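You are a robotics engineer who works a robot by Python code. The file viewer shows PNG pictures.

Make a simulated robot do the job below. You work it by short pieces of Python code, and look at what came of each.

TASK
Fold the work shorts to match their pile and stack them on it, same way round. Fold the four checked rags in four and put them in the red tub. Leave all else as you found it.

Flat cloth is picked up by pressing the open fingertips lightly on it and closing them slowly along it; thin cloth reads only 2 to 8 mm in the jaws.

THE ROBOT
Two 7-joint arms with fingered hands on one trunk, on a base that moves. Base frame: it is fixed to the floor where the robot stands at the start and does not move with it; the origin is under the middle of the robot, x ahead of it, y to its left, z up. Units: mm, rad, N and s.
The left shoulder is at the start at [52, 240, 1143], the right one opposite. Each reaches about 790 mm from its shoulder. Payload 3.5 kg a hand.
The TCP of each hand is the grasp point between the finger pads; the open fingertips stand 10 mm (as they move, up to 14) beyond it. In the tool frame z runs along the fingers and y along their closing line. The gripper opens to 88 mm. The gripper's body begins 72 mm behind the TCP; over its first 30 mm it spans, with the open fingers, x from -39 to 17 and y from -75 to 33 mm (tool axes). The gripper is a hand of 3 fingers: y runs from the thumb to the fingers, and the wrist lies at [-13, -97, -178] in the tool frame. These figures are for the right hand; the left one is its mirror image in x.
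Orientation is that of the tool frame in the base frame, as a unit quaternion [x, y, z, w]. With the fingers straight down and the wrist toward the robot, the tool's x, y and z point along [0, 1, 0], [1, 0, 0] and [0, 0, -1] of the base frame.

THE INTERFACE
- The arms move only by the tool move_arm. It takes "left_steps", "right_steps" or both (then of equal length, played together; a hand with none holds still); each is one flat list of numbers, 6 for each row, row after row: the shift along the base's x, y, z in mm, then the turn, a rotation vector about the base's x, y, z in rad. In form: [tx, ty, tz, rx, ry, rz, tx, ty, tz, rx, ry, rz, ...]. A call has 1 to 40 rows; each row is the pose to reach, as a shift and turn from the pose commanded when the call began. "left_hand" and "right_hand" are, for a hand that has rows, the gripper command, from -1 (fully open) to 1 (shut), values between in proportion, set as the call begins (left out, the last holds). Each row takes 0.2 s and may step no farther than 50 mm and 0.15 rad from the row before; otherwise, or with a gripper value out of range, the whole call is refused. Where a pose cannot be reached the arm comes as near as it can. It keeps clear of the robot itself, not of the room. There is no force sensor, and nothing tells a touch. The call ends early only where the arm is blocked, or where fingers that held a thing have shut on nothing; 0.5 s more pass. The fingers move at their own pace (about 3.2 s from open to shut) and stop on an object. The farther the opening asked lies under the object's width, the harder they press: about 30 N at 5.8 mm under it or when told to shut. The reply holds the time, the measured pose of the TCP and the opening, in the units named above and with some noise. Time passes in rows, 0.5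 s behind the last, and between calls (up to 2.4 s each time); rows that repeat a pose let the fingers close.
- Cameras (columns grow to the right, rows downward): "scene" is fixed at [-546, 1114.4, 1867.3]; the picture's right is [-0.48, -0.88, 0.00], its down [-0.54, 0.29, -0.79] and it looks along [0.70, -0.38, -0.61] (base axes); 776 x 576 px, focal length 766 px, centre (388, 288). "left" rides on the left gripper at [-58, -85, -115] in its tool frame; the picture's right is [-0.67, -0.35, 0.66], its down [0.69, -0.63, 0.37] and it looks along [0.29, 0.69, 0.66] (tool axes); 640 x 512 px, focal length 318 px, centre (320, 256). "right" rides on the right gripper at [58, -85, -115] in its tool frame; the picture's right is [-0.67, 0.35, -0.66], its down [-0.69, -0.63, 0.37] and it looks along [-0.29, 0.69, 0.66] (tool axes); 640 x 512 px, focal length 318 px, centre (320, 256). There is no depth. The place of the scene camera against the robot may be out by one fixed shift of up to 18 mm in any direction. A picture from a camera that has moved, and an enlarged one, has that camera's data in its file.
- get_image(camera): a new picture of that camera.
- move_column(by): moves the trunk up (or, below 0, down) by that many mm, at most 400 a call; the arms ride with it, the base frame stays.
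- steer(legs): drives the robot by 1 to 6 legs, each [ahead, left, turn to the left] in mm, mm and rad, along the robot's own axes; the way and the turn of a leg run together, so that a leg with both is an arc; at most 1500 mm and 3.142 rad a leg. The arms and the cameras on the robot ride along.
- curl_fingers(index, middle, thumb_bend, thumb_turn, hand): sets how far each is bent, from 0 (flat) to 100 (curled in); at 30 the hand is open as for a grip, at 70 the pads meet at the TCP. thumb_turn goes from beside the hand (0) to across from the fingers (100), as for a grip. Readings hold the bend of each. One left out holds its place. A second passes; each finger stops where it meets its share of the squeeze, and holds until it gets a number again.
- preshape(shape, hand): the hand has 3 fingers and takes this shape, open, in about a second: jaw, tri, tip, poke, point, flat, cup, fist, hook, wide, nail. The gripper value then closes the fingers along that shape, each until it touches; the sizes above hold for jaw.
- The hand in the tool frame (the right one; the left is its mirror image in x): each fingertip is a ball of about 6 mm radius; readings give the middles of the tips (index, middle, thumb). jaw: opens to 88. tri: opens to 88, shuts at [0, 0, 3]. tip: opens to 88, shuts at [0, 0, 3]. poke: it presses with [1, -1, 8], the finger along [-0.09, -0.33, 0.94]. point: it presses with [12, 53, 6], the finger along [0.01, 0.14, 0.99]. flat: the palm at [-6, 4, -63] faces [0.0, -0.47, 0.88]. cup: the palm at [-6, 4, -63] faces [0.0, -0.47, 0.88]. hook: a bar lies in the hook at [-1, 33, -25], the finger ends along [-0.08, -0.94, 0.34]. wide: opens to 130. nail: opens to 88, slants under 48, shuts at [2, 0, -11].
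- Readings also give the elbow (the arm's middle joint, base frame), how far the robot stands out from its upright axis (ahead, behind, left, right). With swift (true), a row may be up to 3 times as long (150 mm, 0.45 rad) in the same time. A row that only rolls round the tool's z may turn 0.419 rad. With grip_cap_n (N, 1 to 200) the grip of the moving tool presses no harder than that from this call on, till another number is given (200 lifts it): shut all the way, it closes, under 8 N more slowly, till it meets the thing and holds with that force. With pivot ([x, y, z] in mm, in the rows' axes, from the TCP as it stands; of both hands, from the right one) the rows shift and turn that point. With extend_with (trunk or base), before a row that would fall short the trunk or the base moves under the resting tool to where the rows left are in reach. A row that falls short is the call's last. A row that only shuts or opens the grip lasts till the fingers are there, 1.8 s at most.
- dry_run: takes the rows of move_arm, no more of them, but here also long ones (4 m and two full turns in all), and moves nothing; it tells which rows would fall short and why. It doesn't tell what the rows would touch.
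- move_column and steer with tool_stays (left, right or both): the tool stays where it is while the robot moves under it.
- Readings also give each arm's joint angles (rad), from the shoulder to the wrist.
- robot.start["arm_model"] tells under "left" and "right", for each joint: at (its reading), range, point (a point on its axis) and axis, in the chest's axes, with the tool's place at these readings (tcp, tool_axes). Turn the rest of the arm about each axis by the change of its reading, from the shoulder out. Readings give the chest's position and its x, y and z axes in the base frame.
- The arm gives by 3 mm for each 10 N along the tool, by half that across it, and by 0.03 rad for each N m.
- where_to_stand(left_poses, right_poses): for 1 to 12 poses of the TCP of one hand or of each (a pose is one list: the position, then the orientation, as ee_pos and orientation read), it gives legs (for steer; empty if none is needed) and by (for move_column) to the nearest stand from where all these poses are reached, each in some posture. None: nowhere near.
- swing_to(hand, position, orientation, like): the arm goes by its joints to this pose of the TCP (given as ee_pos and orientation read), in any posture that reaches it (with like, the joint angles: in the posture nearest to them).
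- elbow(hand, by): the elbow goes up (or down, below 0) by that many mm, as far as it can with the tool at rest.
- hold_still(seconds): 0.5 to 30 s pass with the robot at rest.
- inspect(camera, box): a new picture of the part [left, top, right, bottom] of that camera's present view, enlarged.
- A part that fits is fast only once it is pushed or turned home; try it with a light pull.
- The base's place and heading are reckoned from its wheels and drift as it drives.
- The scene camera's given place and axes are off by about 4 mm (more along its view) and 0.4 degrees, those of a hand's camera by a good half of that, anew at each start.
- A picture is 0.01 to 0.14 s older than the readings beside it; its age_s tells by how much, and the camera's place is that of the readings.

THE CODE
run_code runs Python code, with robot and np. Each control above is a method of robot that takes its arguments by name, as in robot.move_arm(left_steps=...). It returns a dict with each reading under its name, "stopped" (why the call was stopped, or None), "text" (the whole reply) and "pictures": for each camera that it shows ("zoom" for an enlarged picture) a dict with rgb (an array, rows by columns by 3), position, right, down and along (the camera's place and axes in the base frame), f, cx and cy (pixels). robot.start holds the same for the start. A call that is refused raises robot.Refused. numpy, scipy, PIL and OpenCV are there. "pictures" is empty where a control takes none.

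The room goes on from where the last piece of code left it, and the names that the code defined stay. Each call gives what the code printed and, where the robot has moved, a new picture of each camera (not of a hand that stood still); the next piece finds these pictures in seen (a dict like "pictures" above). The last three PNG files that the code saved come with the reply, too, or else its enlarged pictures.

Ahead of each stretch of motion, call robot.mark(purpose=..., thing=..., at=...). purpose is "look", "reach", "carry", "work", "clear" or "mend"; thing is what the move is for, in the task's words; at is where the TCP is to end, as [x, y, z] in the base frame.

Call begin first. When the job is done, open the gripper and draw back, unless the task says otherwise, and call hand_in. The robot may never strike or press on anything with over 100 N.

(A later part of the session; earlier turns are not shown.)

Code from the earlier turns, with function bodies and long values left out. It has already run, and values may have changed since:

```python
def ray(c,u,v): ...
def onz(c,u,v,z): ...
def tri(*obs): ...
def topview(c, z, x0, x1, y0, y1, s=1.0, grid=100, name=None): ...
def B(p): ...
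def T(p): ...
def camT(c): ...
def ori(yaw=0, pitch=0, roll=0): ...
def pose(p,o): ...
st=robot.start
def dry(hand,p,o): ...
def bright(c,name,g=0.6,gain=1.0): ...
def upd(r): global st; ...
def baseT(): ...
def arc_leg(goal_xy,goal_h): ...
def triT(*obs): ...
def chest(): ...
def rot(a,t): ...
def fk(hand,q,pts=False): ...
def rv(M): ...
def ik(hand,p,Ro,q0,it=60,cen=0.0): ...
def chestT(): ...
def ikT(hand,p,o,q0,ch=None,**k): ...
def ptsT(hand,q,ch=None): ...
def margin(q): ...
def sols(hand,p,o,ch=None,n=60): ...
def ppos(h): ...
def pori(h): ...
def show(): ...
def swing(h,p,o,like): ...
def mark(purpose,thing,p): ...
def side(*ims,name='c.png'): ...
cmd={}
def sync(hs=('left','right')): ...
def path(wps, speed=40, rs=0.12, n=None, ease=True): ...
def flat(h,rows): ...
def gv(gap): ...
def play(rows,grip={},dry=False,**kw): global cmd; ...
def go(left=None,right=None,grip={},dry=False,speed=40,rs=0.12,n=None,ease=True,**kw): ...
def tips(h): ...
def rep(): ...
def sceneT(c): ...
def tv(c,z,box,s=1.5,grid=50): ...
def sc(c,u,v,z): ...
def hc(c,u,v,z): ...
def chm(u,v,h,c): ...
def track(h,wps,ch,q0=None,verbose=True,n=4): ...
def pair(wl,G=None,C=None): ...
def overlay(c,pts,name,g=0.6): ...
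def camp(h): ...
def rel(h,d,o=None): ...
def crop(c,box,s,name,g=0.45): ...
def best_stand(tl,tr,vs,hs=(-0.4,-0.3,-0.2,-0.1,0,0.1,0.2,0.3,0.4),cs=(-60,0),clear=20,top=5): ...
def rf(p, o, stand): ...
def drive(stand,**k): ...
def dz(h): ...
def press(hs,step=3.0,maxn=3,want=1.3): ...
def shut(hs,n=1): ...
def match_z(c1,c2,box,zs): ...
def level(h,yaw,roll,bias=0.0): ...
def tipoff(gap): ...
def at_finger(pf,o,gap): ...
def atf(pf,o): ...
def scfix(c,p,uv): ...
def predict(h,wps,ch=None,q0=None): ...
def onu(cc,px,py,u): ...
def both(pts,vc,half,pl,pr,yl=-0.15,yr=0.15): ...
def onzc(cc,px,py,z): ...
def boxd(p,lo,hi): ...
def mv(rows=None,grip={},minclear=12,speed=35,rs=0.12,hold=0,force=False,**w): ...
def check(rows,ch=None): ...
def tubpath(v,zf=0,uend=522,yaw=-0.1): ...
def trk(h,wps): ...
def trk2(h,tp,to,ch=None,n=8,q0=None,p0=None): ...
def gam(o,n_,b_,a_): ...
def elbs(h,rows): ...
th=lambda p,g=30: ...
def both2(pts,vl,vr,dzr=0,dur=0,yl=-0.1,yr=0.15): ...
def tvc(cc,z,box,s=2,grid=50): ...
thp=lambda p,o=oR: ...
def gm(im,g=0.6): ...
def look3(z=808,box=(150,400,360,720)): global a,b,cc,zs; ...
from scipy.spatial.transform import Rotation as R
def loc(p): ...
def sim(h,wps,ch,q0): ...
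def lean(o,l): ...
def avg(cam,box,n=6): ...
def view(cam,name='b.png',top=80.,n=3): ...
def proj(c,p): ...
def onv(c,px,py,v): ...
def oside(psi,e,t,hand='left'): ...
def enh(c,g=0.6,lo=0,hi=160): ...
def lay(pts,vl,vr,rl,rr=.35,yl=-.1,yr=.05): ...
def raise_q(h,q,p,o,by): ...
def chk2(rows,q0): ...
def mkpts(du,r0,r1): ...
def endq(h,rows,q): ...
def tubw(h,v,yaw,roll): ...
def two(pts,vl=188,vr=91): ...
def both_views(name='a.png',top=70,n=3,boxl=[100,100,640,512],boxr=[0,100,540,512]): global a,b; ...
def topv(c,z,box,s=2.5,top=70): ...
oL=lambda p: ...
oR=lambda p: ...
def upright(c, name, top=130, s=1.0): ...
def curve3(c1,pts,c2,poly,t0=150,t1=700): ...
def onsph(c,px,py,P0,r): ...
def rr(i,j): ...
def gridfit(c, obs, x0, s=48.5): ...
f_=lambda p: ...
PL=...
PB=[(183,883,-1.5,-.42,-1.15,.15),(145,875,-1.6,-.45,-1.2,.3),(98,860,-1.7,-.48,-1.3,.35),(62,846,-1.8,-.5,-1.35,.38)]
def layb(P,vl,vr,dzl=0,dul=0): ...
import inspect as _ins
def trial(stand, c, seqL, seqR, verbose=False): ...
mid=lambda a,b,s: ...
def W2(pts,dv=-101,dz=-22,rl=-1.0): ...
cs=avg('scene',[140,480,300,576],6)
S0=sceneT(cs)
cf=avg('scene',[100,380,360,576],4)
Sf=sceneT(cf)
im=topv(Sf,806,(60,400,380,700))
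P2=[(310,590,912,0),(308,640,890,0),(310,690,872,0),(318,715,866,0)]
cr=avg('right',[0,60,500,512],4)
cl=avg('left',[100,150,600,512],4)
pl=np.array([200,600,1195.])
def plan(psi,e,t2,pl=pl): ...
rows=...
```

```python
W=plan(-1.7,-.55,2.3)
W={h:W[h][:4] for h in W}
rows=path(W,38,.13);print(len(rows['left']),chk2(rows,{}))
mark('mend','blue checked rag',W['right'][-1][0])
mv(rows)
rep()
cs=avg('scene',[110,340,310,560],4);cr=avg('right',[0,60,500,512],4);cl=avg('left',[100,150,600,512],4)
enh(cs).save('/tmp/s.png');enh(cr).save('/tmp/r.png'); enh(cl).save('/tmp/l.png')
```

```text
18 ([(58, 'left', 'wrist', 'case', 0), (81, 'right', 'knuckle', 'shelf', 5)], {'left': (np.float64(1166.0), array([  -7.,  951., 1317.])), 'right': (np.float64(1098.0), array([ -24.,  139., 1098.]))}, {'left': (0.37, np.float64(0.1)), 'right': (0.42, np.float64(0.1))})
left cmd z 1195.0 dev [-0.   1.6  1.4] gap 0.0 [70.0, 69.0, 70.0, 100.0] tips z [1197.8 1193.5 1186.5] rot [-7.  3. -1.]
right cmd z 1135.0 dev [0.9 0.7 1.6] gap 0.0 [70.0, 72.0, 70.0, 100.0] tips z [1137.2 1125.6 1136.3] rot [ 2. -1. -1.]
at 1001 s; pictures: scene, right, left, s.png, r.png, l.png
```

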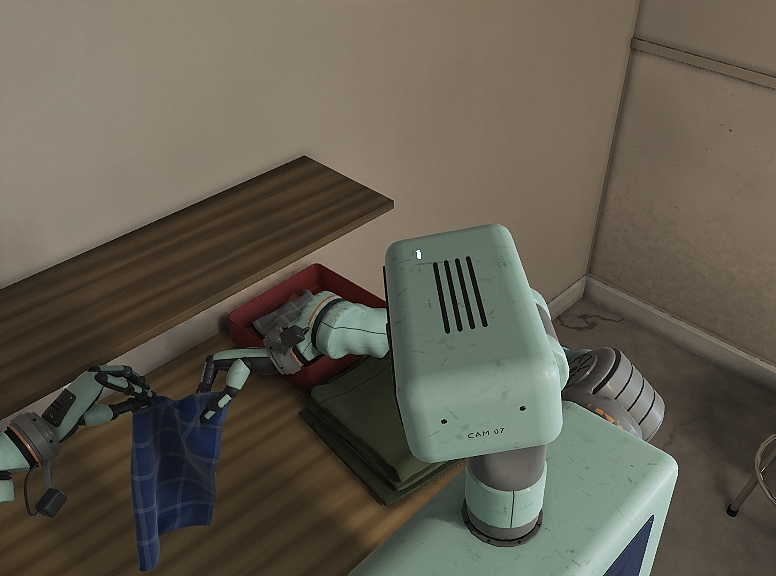

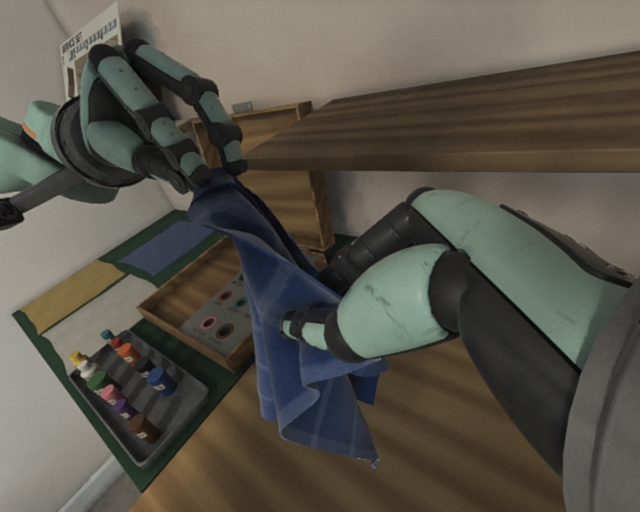

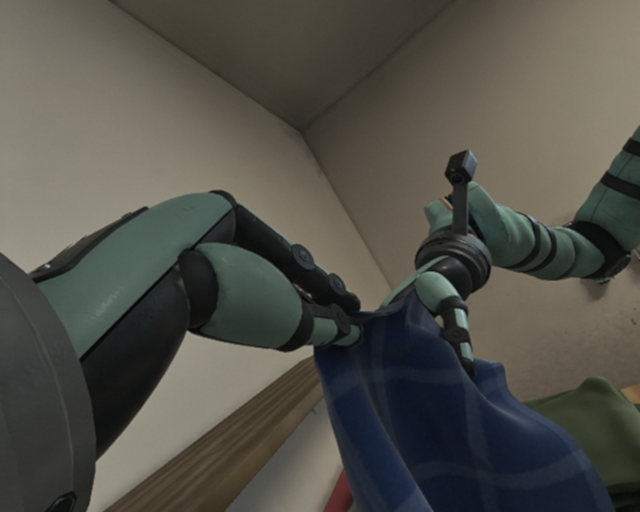

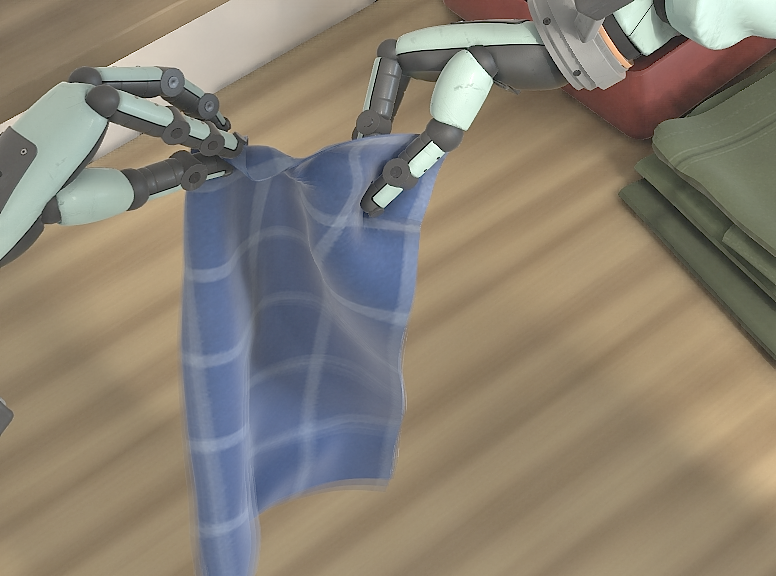

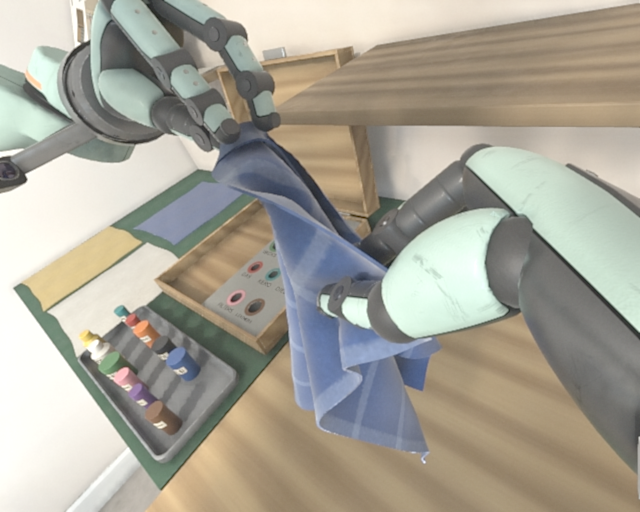

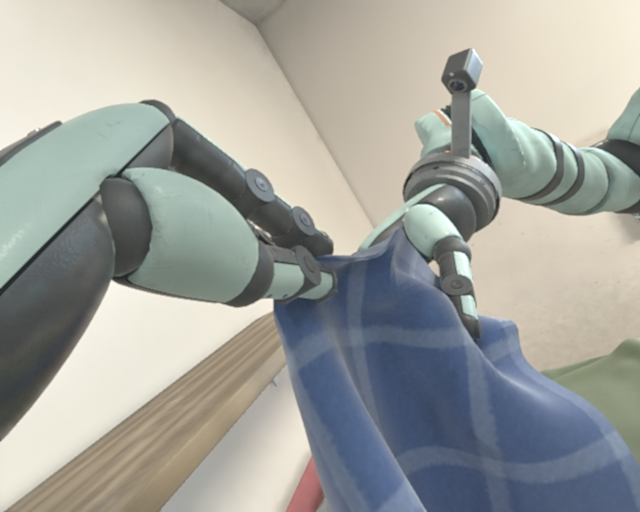

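```python
cr=avg('right',[180,150,420,480],6);enh(cr,g=.7,hi=120).save('/tmp/r.png')
cr3=avg('right',[300,330,420,480],6);enh(cr3,g=.7,hi=120).save('/tmp/r2.png')
cs=avg('scene',[110,340,260,576],6);enh(cs,g=.7,hi=130).save('/tmp/s.png')
```

```text
at 1001 s; pictures: r.png, r2.png, s.png
```

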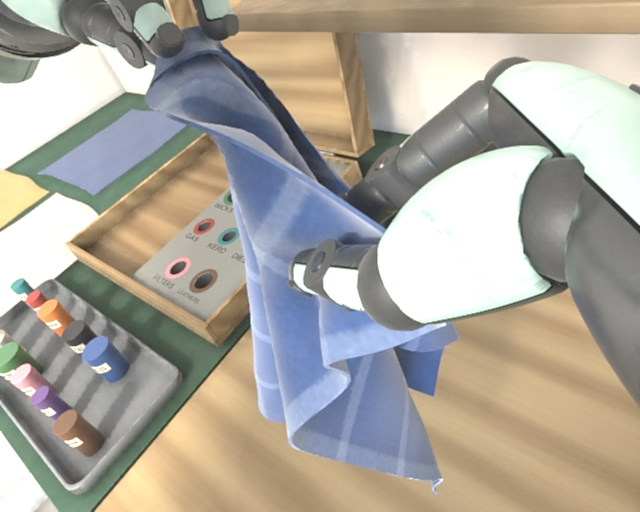

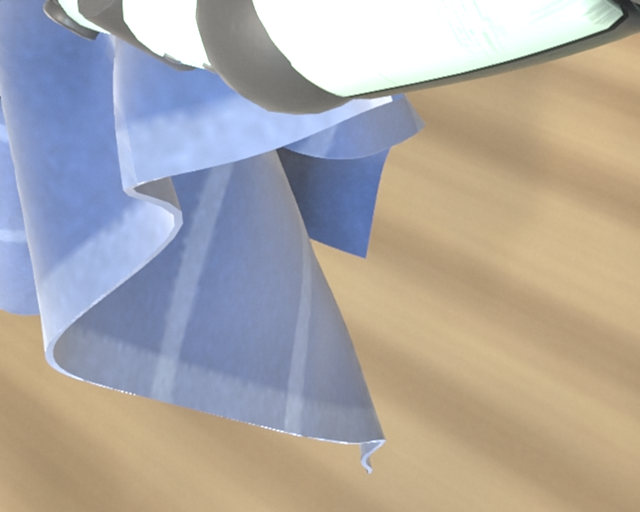

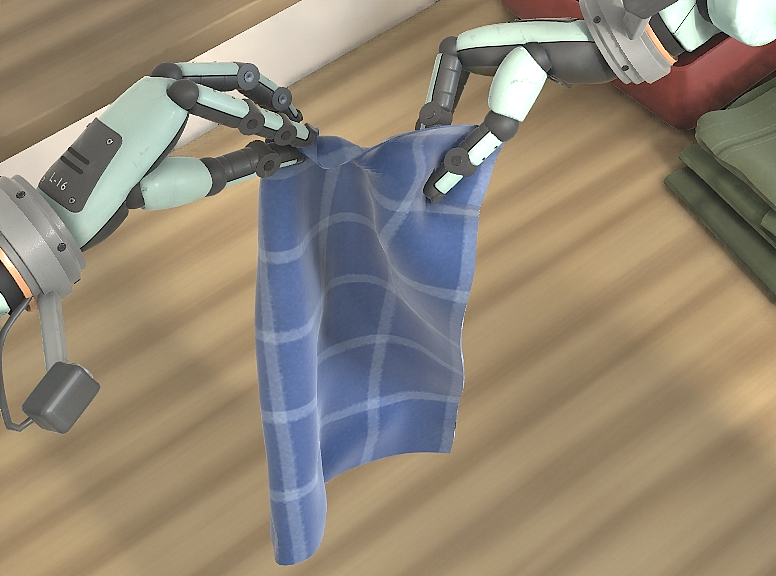

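```python
W=dict(left=[(pl,oside(-1.7,-.6,2.35))],right=[(pl+[-42,-32,-66],oside(1.95,-.25,0,'right'))])
rows=path(W,30,.12);print(len(rows['left']),chk2(rows,{}))
mark('mend','blue checked rag',W['right'][-1][0])
mv(rows)
rep()
cs=avg('scene',[110,340,310,560],4);cr=avg('right',[0,60,500,512],4);cl=avg('left',[100,150,600,512],4)
enh(cs).save('/tmp/s.png');enh(cr).save('/tmp/r.png'); enh(cl).save('/tmp/l.png')
```

```text
10 ([(86, 'left', 'wrist', 'shelf', 6), (145, 'right', 'knuckle', 'shelf', 0)], {'left': (np.float64(1289.0), array([  40.,  885., 1290.])), 'right': (np.float64(1060.0), array([ -40.,  163., 1060.]))}, {'left': (0.88, np.float64(0.0)), 'right': (0.54, np.float64(0.1))})
left cmd z 1195.0 dev [-0.2  1.   1.5] gap 0.0 [70.0, 71.0, 70.0, 100.0] tips z [1191.9 1200.  1190.4] rot [ 1.  3. -2.]
right cmd z 1129.0 dev [0.4 0.4 1.2] gap 0.0 [70.0, 72.0, 70.0, 100.0] tips z [1131.8 1119.3 1130.2] rot [-1. -8. -6.]
at 1007 s; pictures: scene, right, left, s.png, r.png, l.png
```

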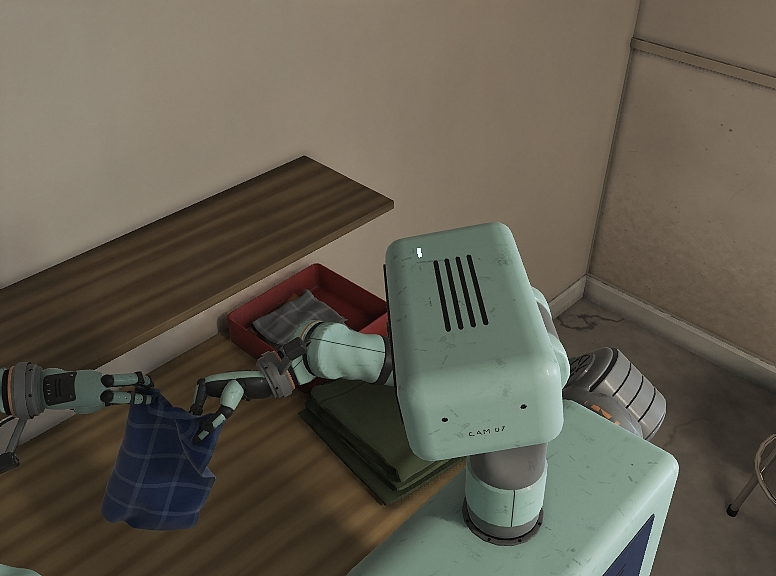

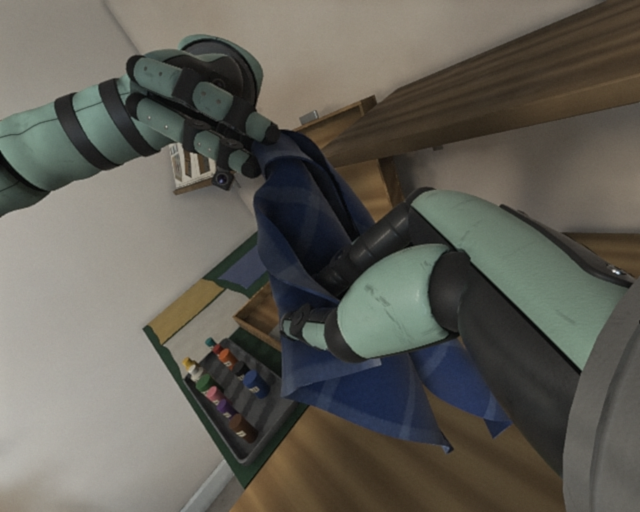

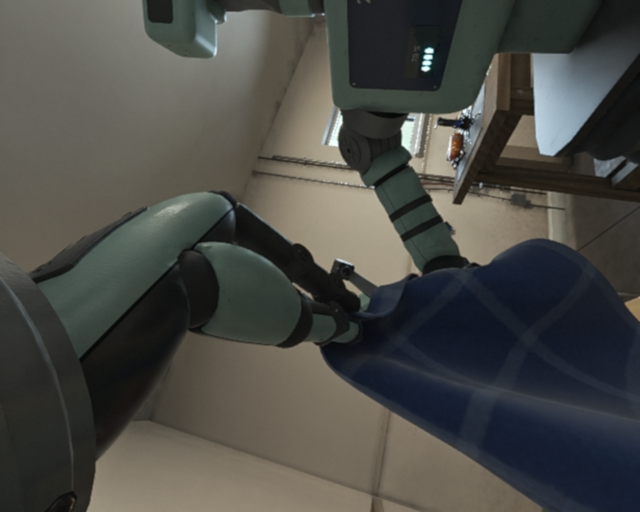

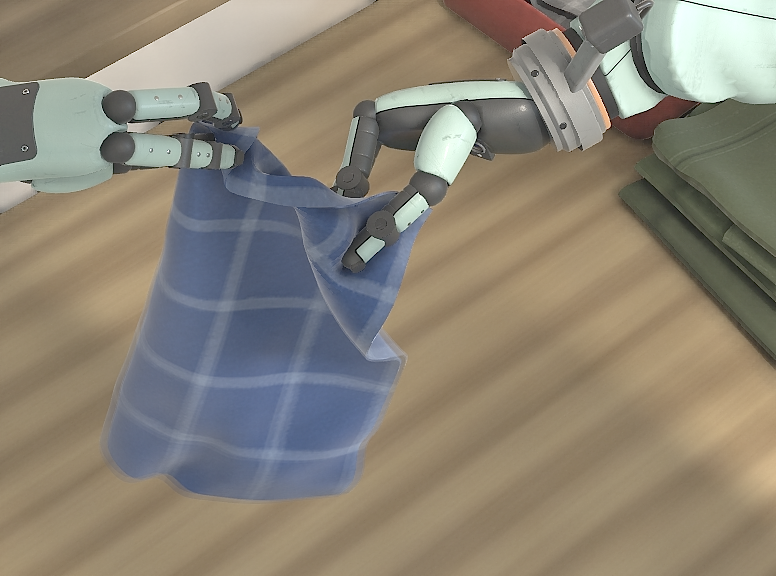

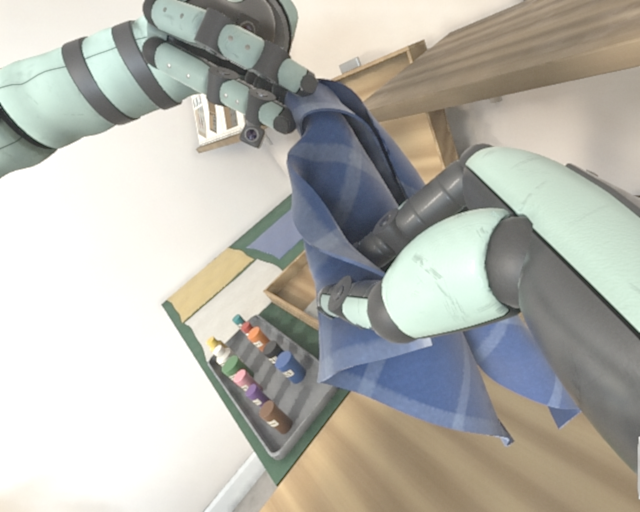

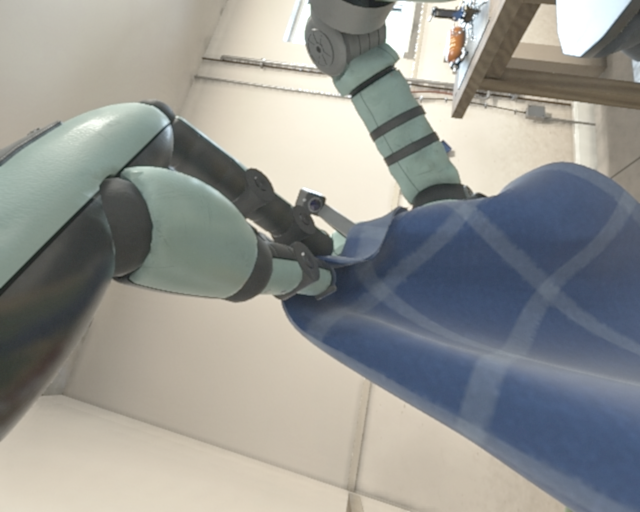

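```python
cr=avg('right',[220,110,420,300],6);enh(cr,g=.6,hi=100).save('/tmp/r.png')
cr3=avg('right',[340,300,540,470],6);enh(cr3,g=.7,hi=110).save('/tmp/r2.png')
cs=avg('scene',[120,370,240,480],6);enh(cs,g=.7,hi=130).save('/tmp/s.png')
print(camT(cr)['position'],tips('left'),tips('right'))
```

```text
[ 113.66  447.83 1214.8 ] [[ 193.98  600.72 1191.94]
 [ 205.95  591.24 1199.98]
 [ 204.87  599.51 1190.35]] [[ 159.66  573.35 1131.84]
 [ 155.7   569.2  1119.3 ]
 [ 152.7   569.51 1130.18]]
at 1007 s; pictures: r.png, r2.png, s.png
```

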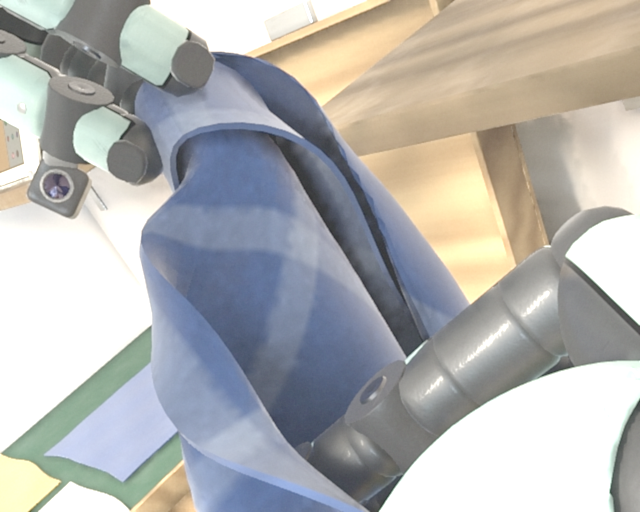

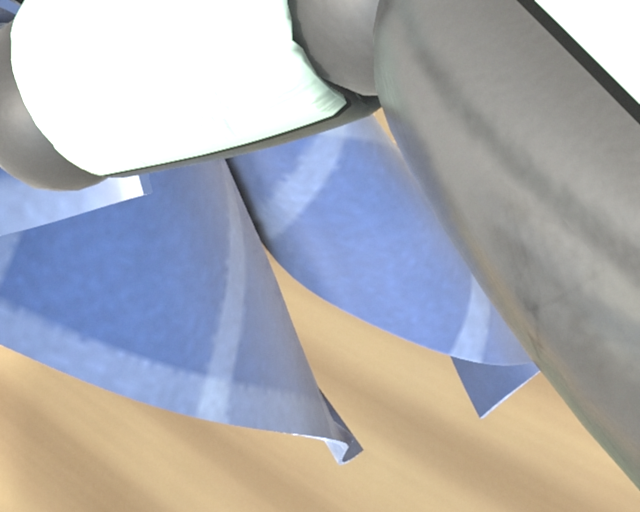

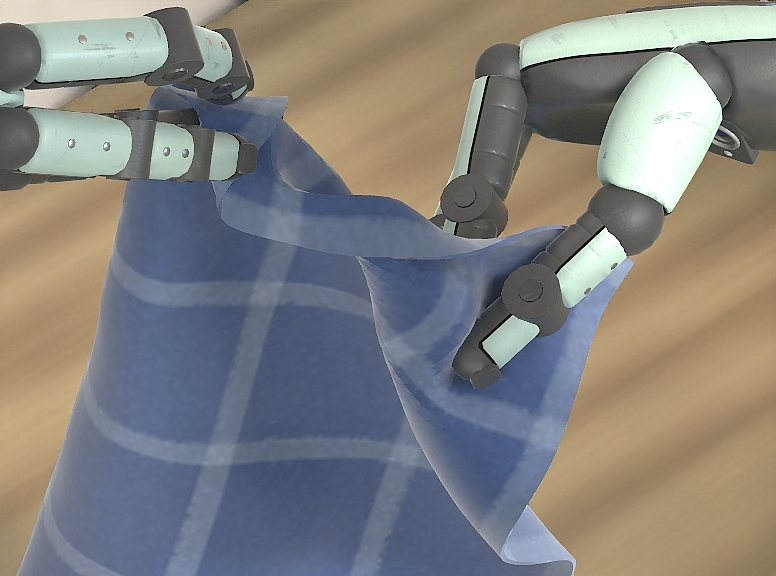

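```python
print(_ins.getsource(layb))
W=dict(left=[([200,640,1200],oside(-1.7,-.6,1.9)),([195,730,1130],oside(-1.6,-.4,.8)),([190,740,1030],oside(-1.5,-.25,0.0))],
       right=[([165,555,1160],oside(1.85,-.5,0,'right')),([185,530,1215],ori(.1,.15,.7)),([195,520,1235],ori(.1,.15,.45))])
rows=path(W,38,.13);print(len(rows['left']),chk2(rows,{}),check(rows)[1])
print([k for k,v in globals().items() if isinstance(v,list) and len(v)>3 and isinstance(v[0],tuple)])
```

```text
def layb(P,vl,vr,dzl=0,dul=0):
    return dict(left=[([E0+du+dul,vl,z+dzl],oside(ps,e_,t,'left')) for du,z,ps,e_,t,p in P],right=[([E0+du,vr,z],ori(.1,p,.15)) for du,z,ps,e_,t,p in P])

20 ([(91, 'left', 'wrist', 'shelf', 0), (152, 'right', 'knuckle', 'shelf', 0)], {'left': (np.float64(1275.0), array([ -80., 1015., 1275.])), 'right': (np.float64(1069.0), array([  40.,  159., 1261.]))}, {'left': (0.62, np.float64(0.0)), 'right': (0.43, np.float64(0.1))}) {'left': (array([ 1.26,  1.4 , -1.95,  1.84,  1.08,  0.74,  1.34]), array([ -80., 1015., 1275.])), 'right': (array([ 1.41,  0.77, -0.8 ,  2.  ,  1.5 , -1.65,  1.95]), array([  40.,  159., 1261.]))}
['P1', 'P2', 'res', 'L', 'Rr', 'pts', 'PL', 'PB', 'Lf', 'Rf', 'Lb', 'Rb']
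at 1007 s; pictures: none, as the robot has not moved
```

```python
print(PL);print(PB)
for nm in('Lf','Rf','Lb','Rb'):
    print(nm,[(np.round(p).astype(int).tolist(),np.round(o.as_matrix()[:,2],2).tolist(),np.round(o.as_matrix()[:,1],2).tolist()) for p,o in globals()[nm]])
mark('mend','blue checked rag',[190,740,1030])
play({'left':[cmd['left']]},{'left':gv(42)},grip_cap_n=200)
mv(rows)
rep()
cs=avg('scene',[110,300,386,576],4);cr=avg('right',[0,60,500,512],4);cl=avg('left',[100,0,640,512],4)
enh(cs).save('/tmp/s.png');enh(cr).save('/tmp/r.png'); enh(cl).save('/tmp/l.png')
```

```text
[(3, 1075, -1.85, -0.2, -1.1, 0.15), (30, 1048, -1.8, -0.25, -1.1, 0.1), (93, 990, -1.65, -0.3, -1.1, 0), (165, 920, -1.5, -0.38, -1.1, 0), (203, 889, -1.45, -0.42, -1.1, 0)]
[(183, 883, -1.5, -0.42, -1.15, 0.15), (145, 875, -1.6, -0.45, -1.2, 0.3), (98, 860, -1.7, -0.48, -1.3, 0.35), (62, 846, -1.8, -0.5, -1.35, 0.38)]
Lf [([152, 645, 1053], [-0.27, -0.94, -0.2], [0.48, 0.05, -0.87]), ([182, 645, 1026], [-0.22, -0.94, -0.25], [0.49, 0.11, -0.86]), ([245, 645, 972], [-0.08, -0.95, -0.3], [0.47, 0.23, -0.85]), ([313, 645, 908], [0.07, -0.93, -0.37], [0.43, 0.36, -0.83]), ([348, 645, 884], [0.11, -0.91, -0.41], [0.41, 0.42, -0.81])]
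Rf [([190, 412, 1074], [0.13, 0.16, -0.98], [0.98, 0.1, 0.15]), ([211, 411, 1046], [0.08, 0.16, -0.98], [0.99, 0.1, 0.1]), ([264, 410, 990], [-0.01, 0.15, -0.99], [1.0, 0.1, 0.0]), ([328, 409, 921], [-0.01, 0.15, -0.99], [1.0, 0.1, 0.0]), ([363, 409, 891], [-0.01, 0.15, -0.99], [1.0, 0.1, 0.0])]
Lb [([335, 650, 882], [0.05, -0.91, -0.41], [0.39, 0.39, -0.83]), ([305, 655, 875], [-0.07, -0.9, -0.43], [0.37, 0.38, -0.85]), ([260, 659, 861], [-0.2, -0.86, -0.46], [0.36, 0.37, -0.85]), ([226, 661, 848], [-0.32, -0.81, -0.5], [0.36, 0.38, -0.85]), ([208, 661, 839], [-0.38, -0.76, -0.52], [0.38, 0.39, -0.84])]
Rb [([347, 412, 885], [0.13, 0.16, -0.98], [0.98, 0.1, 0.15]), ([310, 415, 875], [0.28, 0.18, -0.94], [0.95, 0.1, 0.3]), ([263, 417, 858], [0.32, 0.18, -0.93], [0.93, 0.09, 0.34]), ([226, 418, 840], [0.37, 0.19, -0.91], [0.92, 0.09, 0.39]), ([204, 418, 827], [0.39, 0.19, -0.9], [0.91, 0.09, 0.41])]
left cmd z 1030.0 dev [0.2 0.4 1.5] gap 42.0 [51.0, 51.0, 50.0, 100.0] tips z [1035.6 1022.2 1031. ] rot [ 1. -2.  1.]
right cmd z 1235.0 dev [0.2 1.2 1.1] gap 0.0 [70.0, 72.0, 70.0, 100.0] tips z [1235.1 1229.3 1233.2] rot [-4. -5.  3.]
at 1018 s; pictures: scene, right, left, s.png, r.png, l.png
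```

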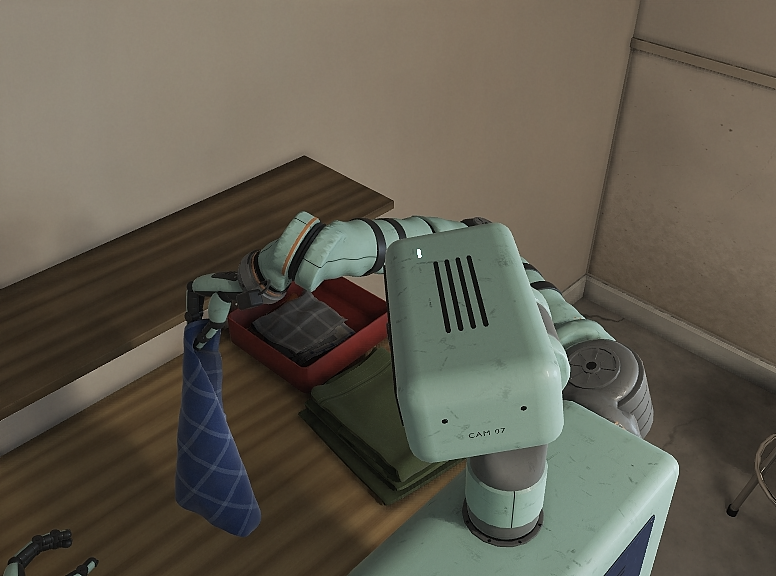

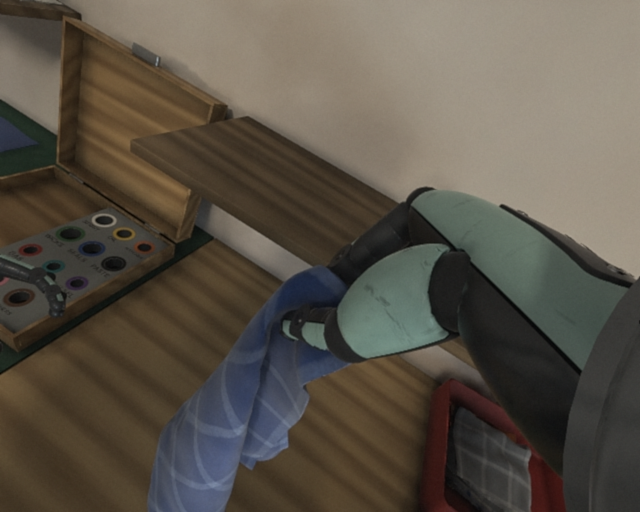

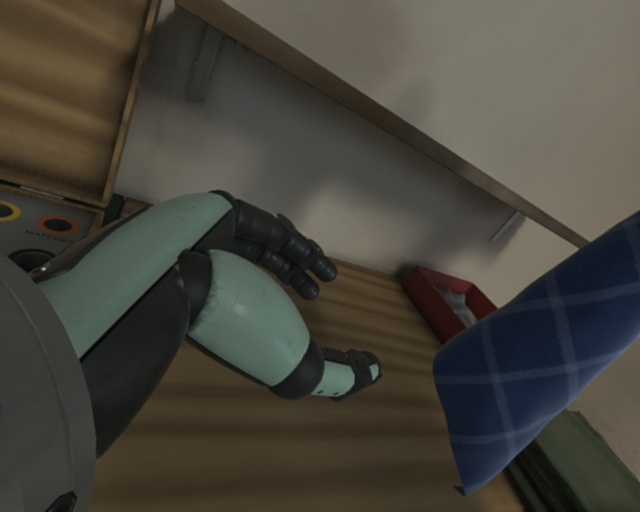

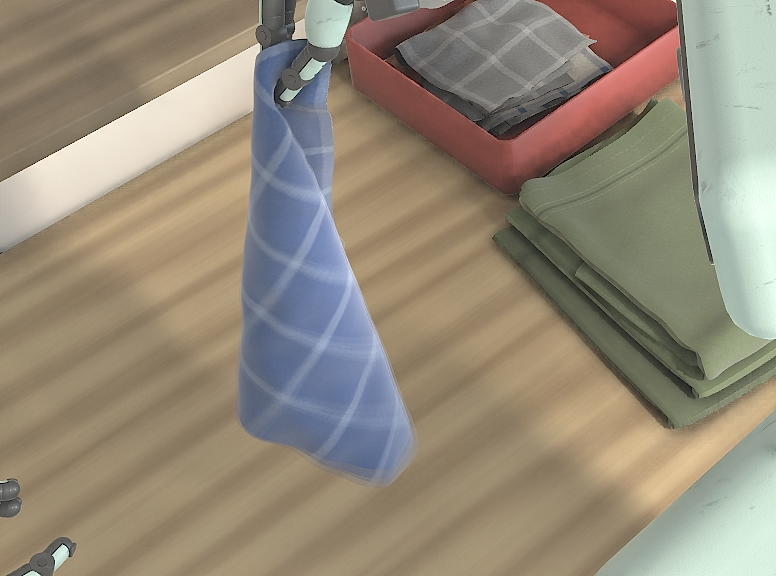

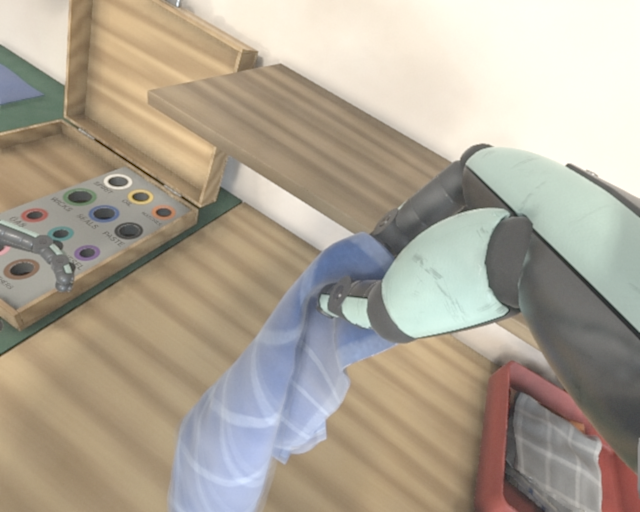

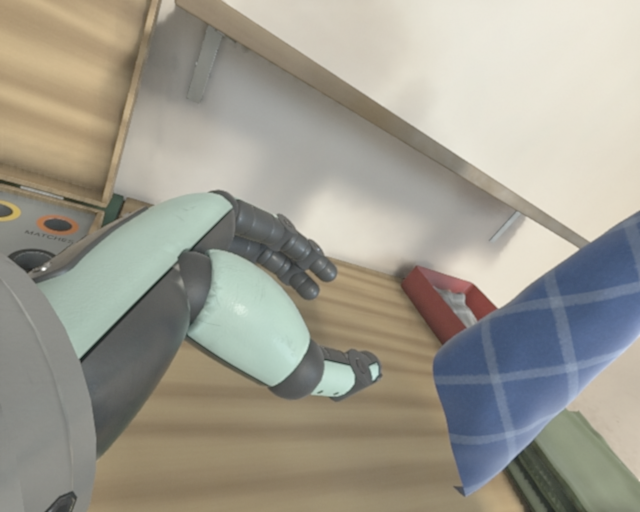

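```python
for o in [oside(1.6,-.2,-1.2,'right'),oside(1.6,-.25,-1.35,'right'),oside(1.4,-.2,-1.2,'right')]:
    rows=path(dict(right=[([170,490,1235],o)]),38,.13);print(len(rows['right']),chk2(rows,{}),check(rows)[1]['right'][0].round(2))
mark('mend','blue checked rag',[170,490,1235])
mv(right=[([170,490,1235],oside(1.6,-.22,-1.25,'right'))],rs=.12)
rep()
cs=avg('scene',[110,300,386,576],4);cl=avg('left',[300,150,640,512],4)
enh(cs).save('/tmp/s.png'); enh(cl).save('/tmp/l.png')
```

```text
14 ([(187, 'right', 'knuckle', 'shelf', 7)], {'right': (np.float64(1243.0), array([   2.,   98., 1243.]))}, {'right': (0.09, np.float64(0.1))}) [ 1.24  0.96 -0.71  1.94  2.1  -1.41  2.92]
15 ([(188, 'right', 'knuckle', 'shelf', 8)], {'right': (np.float64(1264.0), array([   8.,  105., 1267.]))}, {'right': (0.0, np.float64(0.1))}) [ 1.34  0.97 -0.8   1.87  2.24 -1.47  3.  ]
15 ([(192, 'right', 'knuckle', 'shelf', 7)], {'right': (np.float64(1254.0), array([ -26.,   83., 1353.]))}, {'right': (0.0, np.float64(8.9))}) [ 1.68  1.2  -1.31  2.07  1.96 -0.9   3.  ]
left cmd z 1030.0 dev [0.2 0.1 1.6] gap 42.0 [51.0, 51.0, 50.0, 100.0] tips z [1035.8 1022.3 1031.1] rot [ 2. -3.  2.]
right cmd z 1235.0 dev [-0.  -0.6  0.8] gap 0.0 [69.0, 72.0, 70.0, 100.0] tips z [1232.5 1234.5 1240.8] rot [-3. -3.  2.]
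at 1023 s; pictures: scene, right, s.png, l.png
```

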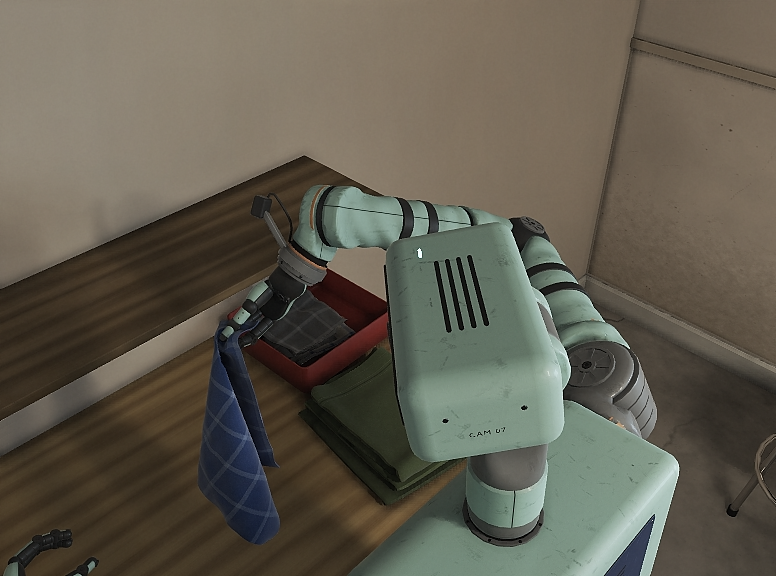

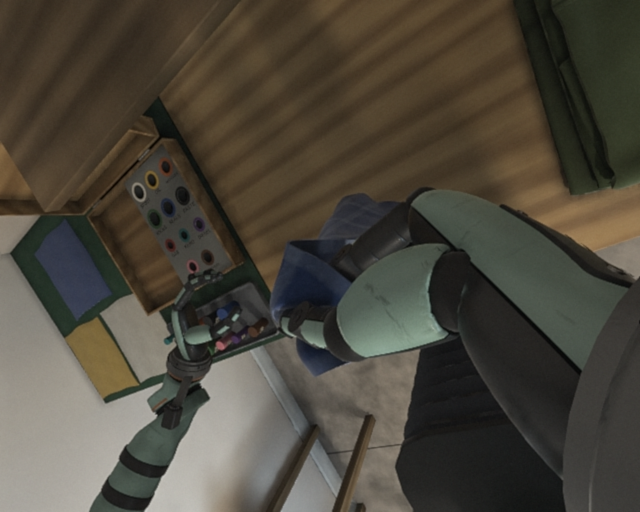

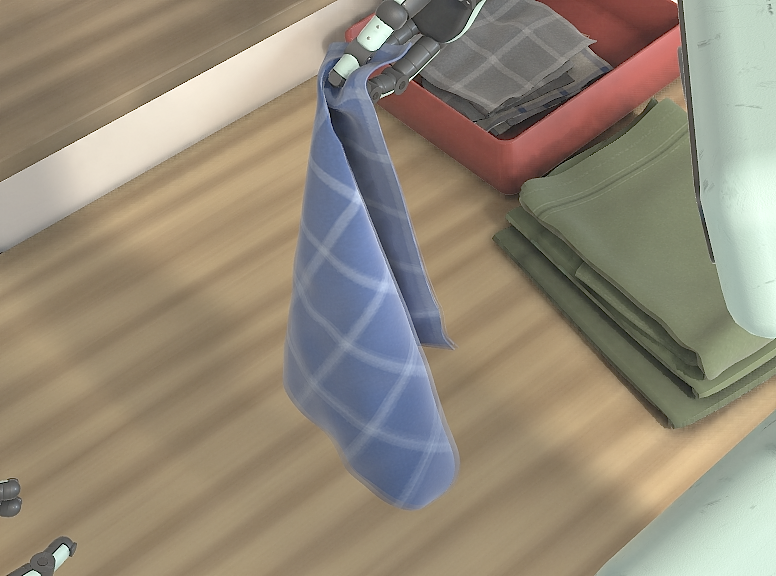

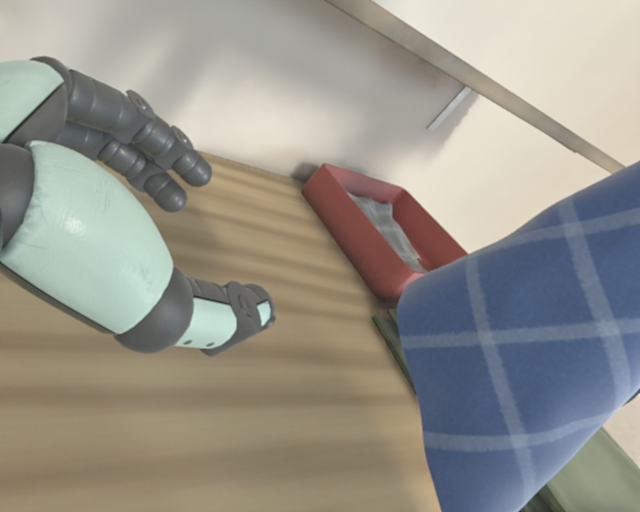

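```python
cs=avg('scene',[215,400,315,500],6);enh(cs,g=.7,hi=130).save('/tmp/s.png')
cs1=avg('scene',[110,300,386,576],4)
S1,e=scfix(cs1,tips('right')[2],(338,78));print(e)
S0=sceneT(cs);S0['position']=S0['position']+e
print(S0['right'],S0['down'],S0['along'])
P0=ppos('right')
for r in(245,255,265):print(r,onsph(S1,455,348,P0,r))
cr=avg('right',[230,160,430,400],6);enh(cr,g=.7,hi=120).save('/tmp/r.png');print(camT(cr)['position'],np.round(st['right_joint angles'],2))
```

```text
[ 3.27 -9.66  8.93]
[-0.7  -0.71  0.  ] [-0.43  0.43 -0.79] [ 0.56 -0.56 -0.61]
245 (array([ -56.,  580., 1262.]), array([132., 460., 996.]))
255 (array([ -64.,  585., 1273.]), array([139., 455., 985.]))
265 (array([ -71.,  590., 1283.]), array([147., 451., 975.]))
[ 200.92  402.15 1358.6 ] [ 1.28  0.98 -0.74  1.92  2.15 -1.44  2.95]
at 1023 s; pictures: s.png, r.png
```

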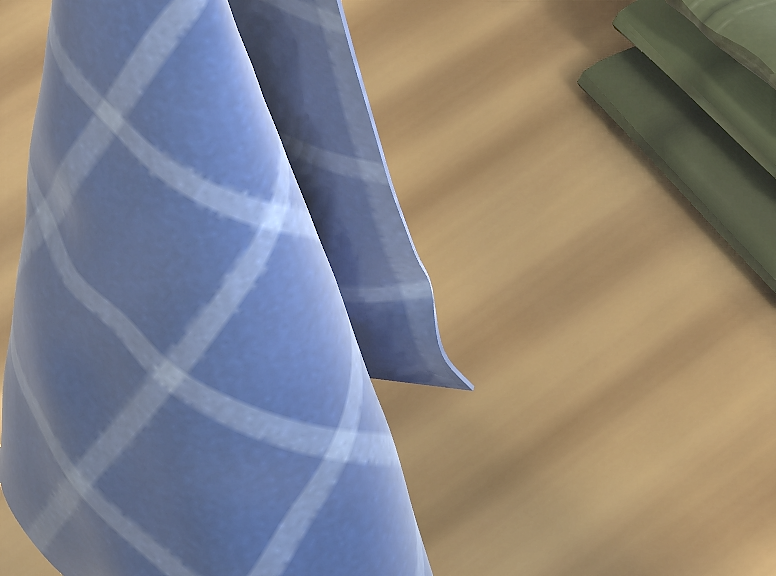

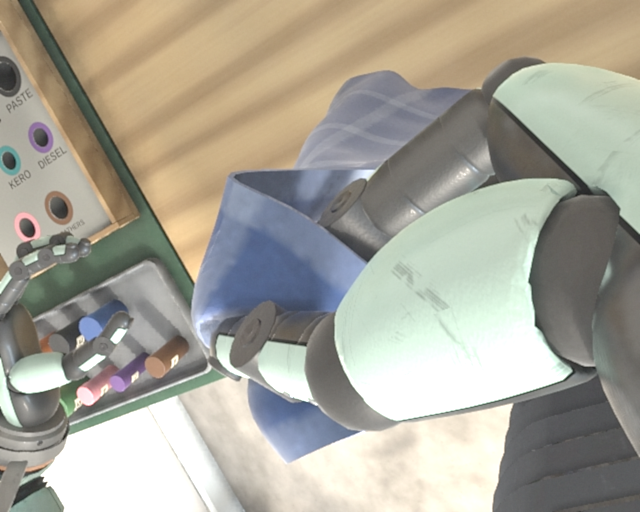

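```python
D=np.array([139,455,985.]);ed=(P0-D)/np.linalg.norm(P0-D)
for ph in np.arange(-3.2,-1.9,.2):
    d=np.array([np.cos(ph),np.sin(ph),0]);d-=ed*(d@ed);d/=np.linalg.norm(d)
    a=np.array(proj(S0,D+ed*50));b=np.array(proj(S0,D+ed*50-d*20));print(round(ph,1),(a-b).round(),np.degrees(np.arctan2(*(a-b)[::-1])).round())
def rotz(p,a,c):return c+R.from_rotvec([0,0,a]).apply(np.array(p)-c)
def trial2(stand,c,PR,psiR,psiL,eL=-.15,tL=0):
    Dn=rotz(D,psiR-1.6,P0)-P0+PR
    oL=oside(psiL,eL,tL);g=Dn+[25*np.cos(psiL),25*np.sin(psiL),28]
    pre=g-60*np.array([np.cos(psiL),np.sin(psiL),0])
    return trial(stand,c,[(pre+[-20,120,0],oside(psiL-.4,eL,tL)),(pre,oL),(g,oL)],[(PR,oside(psiR,-.22,-1.25,'right'))])
for stand in [(-380,520,0),(-450,520,0),(-450,450,0)]:
  for PR in ([250,520,1235],[250,600,1235]):
    for psiR,psiL in[(1.6,.35),(1.3,.1),(1.1,-.1)]:
        print(stand,PR,psiR,psiL,trial2(stand,100,np.array(PR,float),psiR,psiL))
```

```text
-3.2 [43. 41.] 43.0
-3.0 [55. 30.] 29.0
-2.8 [65. 19.] 16.0
-2.6 [73.  6.] 5.0
-2.4 [77. -7.] -5.0
-2.2 [ 79. -19.] -14.0
-2.0 [ 77. -31.] -22.0
(-380, 520, 0) [250, 520, 1235] 1.6 0.35 {'left': (0.0, np.float64(123.9), 1132), 'right': (0.4, np.float64(0.5), 1266)}
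(-380, 520, 0) [250, 520, 1235] 1.3 0.1 {'left': (0.06, np.float64(14.3), 1122), 'right': (0.2, np.float64(0.5), 1267)}
(-380, 520, 0) [250, 520, 1235] 1.1 -0.1 {'left': (0.34, np.float64(0.1), 1113), 'right': (0.0, np.float64(6.9), 1267)}
(-380, 520, 0) [250, 600, 1235] 1.6 0.35 {'left': (0.0, np.float64(28.7), 1134), 'right': (0.38, np.float64(0.5), 1267)}
(-380, 520, 0) [250, 600, 1235] 1.3 0.1 {'left': (0.11, np.float64(0.1), 1114), 'right': (0.16, np.float64(0.5), 1267)}
(-380, 520, 0) [250, 600, 1235] 1.1 -0.1 {'left': (0.37, np.float64(0.1), 1116), 'right': (0.0, np.float64(10.3), 1268)}
(-450, 520, 0) [250, 520, 1235] 1.6 0.35 {'left': (0.0, np.float64(145.1), 1136), 'right': (0.2, np.float64(56.6), 1280)}
(-450, 520, 0) [250, 520, 1235] 1.3 0.1 {'left': (0.14, np.float64(80.4), 1123), 'right': (0.1, np.float64(3.3), 1277)}
(-450, 520, 0) [250, 520, 1235] 1.1 -0.1 {'left': (0.14, np.float64(30.2), 1133), 'right': (0.25, np.float64(0.3), 1275)}
(-450, 520, 0) [250, 600, 1235] 1.6 0.35 {'left': (0.04, np.float64(90.4), 1141), 'right': (0.37, np.float64(75.5), 1279)}
(-450, 520, 0) [250, 600, 1235] 1.3 0.1 {'left': (0.17, np.float64(29.1), 1131), 'right': (0.41, np.float64(36.0), 1277)}
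(-450, 520, 0) [250, 600, 1235] 1.1 -0.1 {'left': (0.43, np.float64(0.2), 1132), 'right': (0.1, np.float64(3.7), 1276)}
(-450, 450, 0) [250, 520, 1235] 1.6 0.35 {'left': (0.0, np.float64(101.7), 1139), 'right': (0.0, np.float64(70.9), 1292)}
(-450, 450, 0) [250, 520, 1235] 1.3 0.1 {'left': (0.0, np.float64(31.4), 1134), 'right': (0.42, np.float64(31.0), 1288)}
(-450, 450, 0) [250, 520, 1235] 1.1 -0.1 {'left': (0.42, np.float64(0.1), 1130), 'right': (0.17, np.float64(0.4), 1285)}
(-450, 450, 0) [250, 600, 1235] 1.6 0.35 {'left': (0.06, np.float64(50.6), 1141), 'right': (0.12, np.float64(93.0), 1291)}
(-450, 450, 0) [250, 600, 1235] 1.3 0.1 {'left': (0.43, np.float64(0.1), 1134), 'right': (0.38, np.float64(67.6), 1288)}
(-450, 450, 0) [250, 600, 1235] 1.1 -0.1 {'left': (0.44, np.float64(0.1), 1134), 'right': (0.02, np.float64(46.1), 1286)}
at 1023 s; pictures: none, as the robot has not moved
```

```python
for PR in ([290,560,1235],[290,620,1235],[300,620,1200],[280,660,1200]):
    for psiR,psiL in[(1.6,0),(1.45,-.1),(1.3,-.2)]:
        print(PR,psiR,psiL,trial2((-278,518,0),100,np.array(PR,float),psiR,psiL))
```

```text
[290, 560, 1235] 1.6 0 {'left': (0.0, np.float64(0.1), 1066), 'right': (0.15, np.float64(0.8), 1277)}
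[290, 560, 1235] 1.45 -0.1 {'left': (0.06, np.float64(0.1), 1075), 'right': (0.12, np.float64(0.8), 1281)}
[290, 560, 1235] 1.3 -0.2 {'left': (0.2, np.float64(0.1), 1081), 'right': (0.0, np.float64(2.8), 1282)}
[290, 620, 1235] 1.6 0 {'left': (0.0, np.float64(0.1), 1060), 'right': (0.13, np.float64(0.8), 1280)}
[290, 620, 1235] 1.45 -0.1 {'left': (0.04, np.float64(0.1), 1083), 'right': (0.08, np.float64(0.8), 1281)}
[290, 620, 1235] 1.3 -0.2 {'left': (0.22, np.float64(0.1), 1095), 'right': (0.0, np.float64(2.7), 1282)}
[300, 620, 1200] 1.6 0 {'left': (0.13, np.float64(0.1), 1071), 'right': (0.14, np.float64(0.8), 1264)}
[300, 620, 1200] 1.45 -0.1 {'left': (0.27, np.float64(0.1), 1072), 'right': (0.1, np.float64(0.8), 1268)}
[300, 620, 1200] 1.3 -0.2 {'left': (0.42, np.float64(0.1), 1075), 'right': (0.0, np.float64(2.9), 1278)}
[280, 660, 1200] 1.6 0 {'left': (0.1, np.float64(0.1), 1052), 'right': (0.13, np.float64(0.8), 1267)}
[280, 660, 1200] 1.45 -0.1 {'left': (0.24, np.float64(0.1), 1062), 'right': (0.04, np.float64(0.8), 1272)}
[280, 660, 1200] 1.3 -0.2 {'left': (0.4, np.float64(0.1), 1072), 'right': (0.0, np.float64(4.3), 1280)}
at 1023 s; pictures: none, as the robot has not moved
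```

```python
PR=np.array([295,610,1205.]);oLg=oside(-.1,-.15,0)
W=dict(left=[([140,720,1010],oside(-.9,-.2,0)),([160,600,988],oLg)],right=[([250,560,1215],oside(1.52,-.22,-1.25,'right')),(PR,oside(1.45,-.22,-1.25,'right'))])
rows=path(W,33,.12);print(len(rows['left']),chk2(rows,{}))
mark('reach','blue checked rag',[160,600,988])
mv(rows)
rep()
cs=avg('scene',[40,340,276,576],4);cl=avg('left',[200,100,640,512],4)
enh(cs).save('/tmp/s.png'); enh(cl).save('/tmp/l.png')
```

```text
13 ([(111, 'left', 'elbow', 'bottles', 11), (85, 'right', 'knuckle', 'shelf', 12)], {'left': (np.float64(996.0), array([-87., 802., 996.])), 'right': (np.float64(1244.0), array([  63.,  246., 1248.]))}, {'left': (0.21, np.float64(0.1)), 'right': (0.06, np.float64(0.1))})
left cmd z 988.0 dev [ 0.1 -0.6  1.6] gap 42.0 [51.0, 51.0, 50.0, 100.0] tips z [994.1 980.3 989.4] rot [1. 8. 9.]
right cmd z 1205.0 dev [ 0.3 -0.6  0.7] gap 0.0 [69.0, 72.0, 70.0, 100.0] tips z [1202.4 1204.4 1210.5] rot [-9. -0.  3.]
at 1027 s; pictures: scene, right, left, s.png, l.png
```

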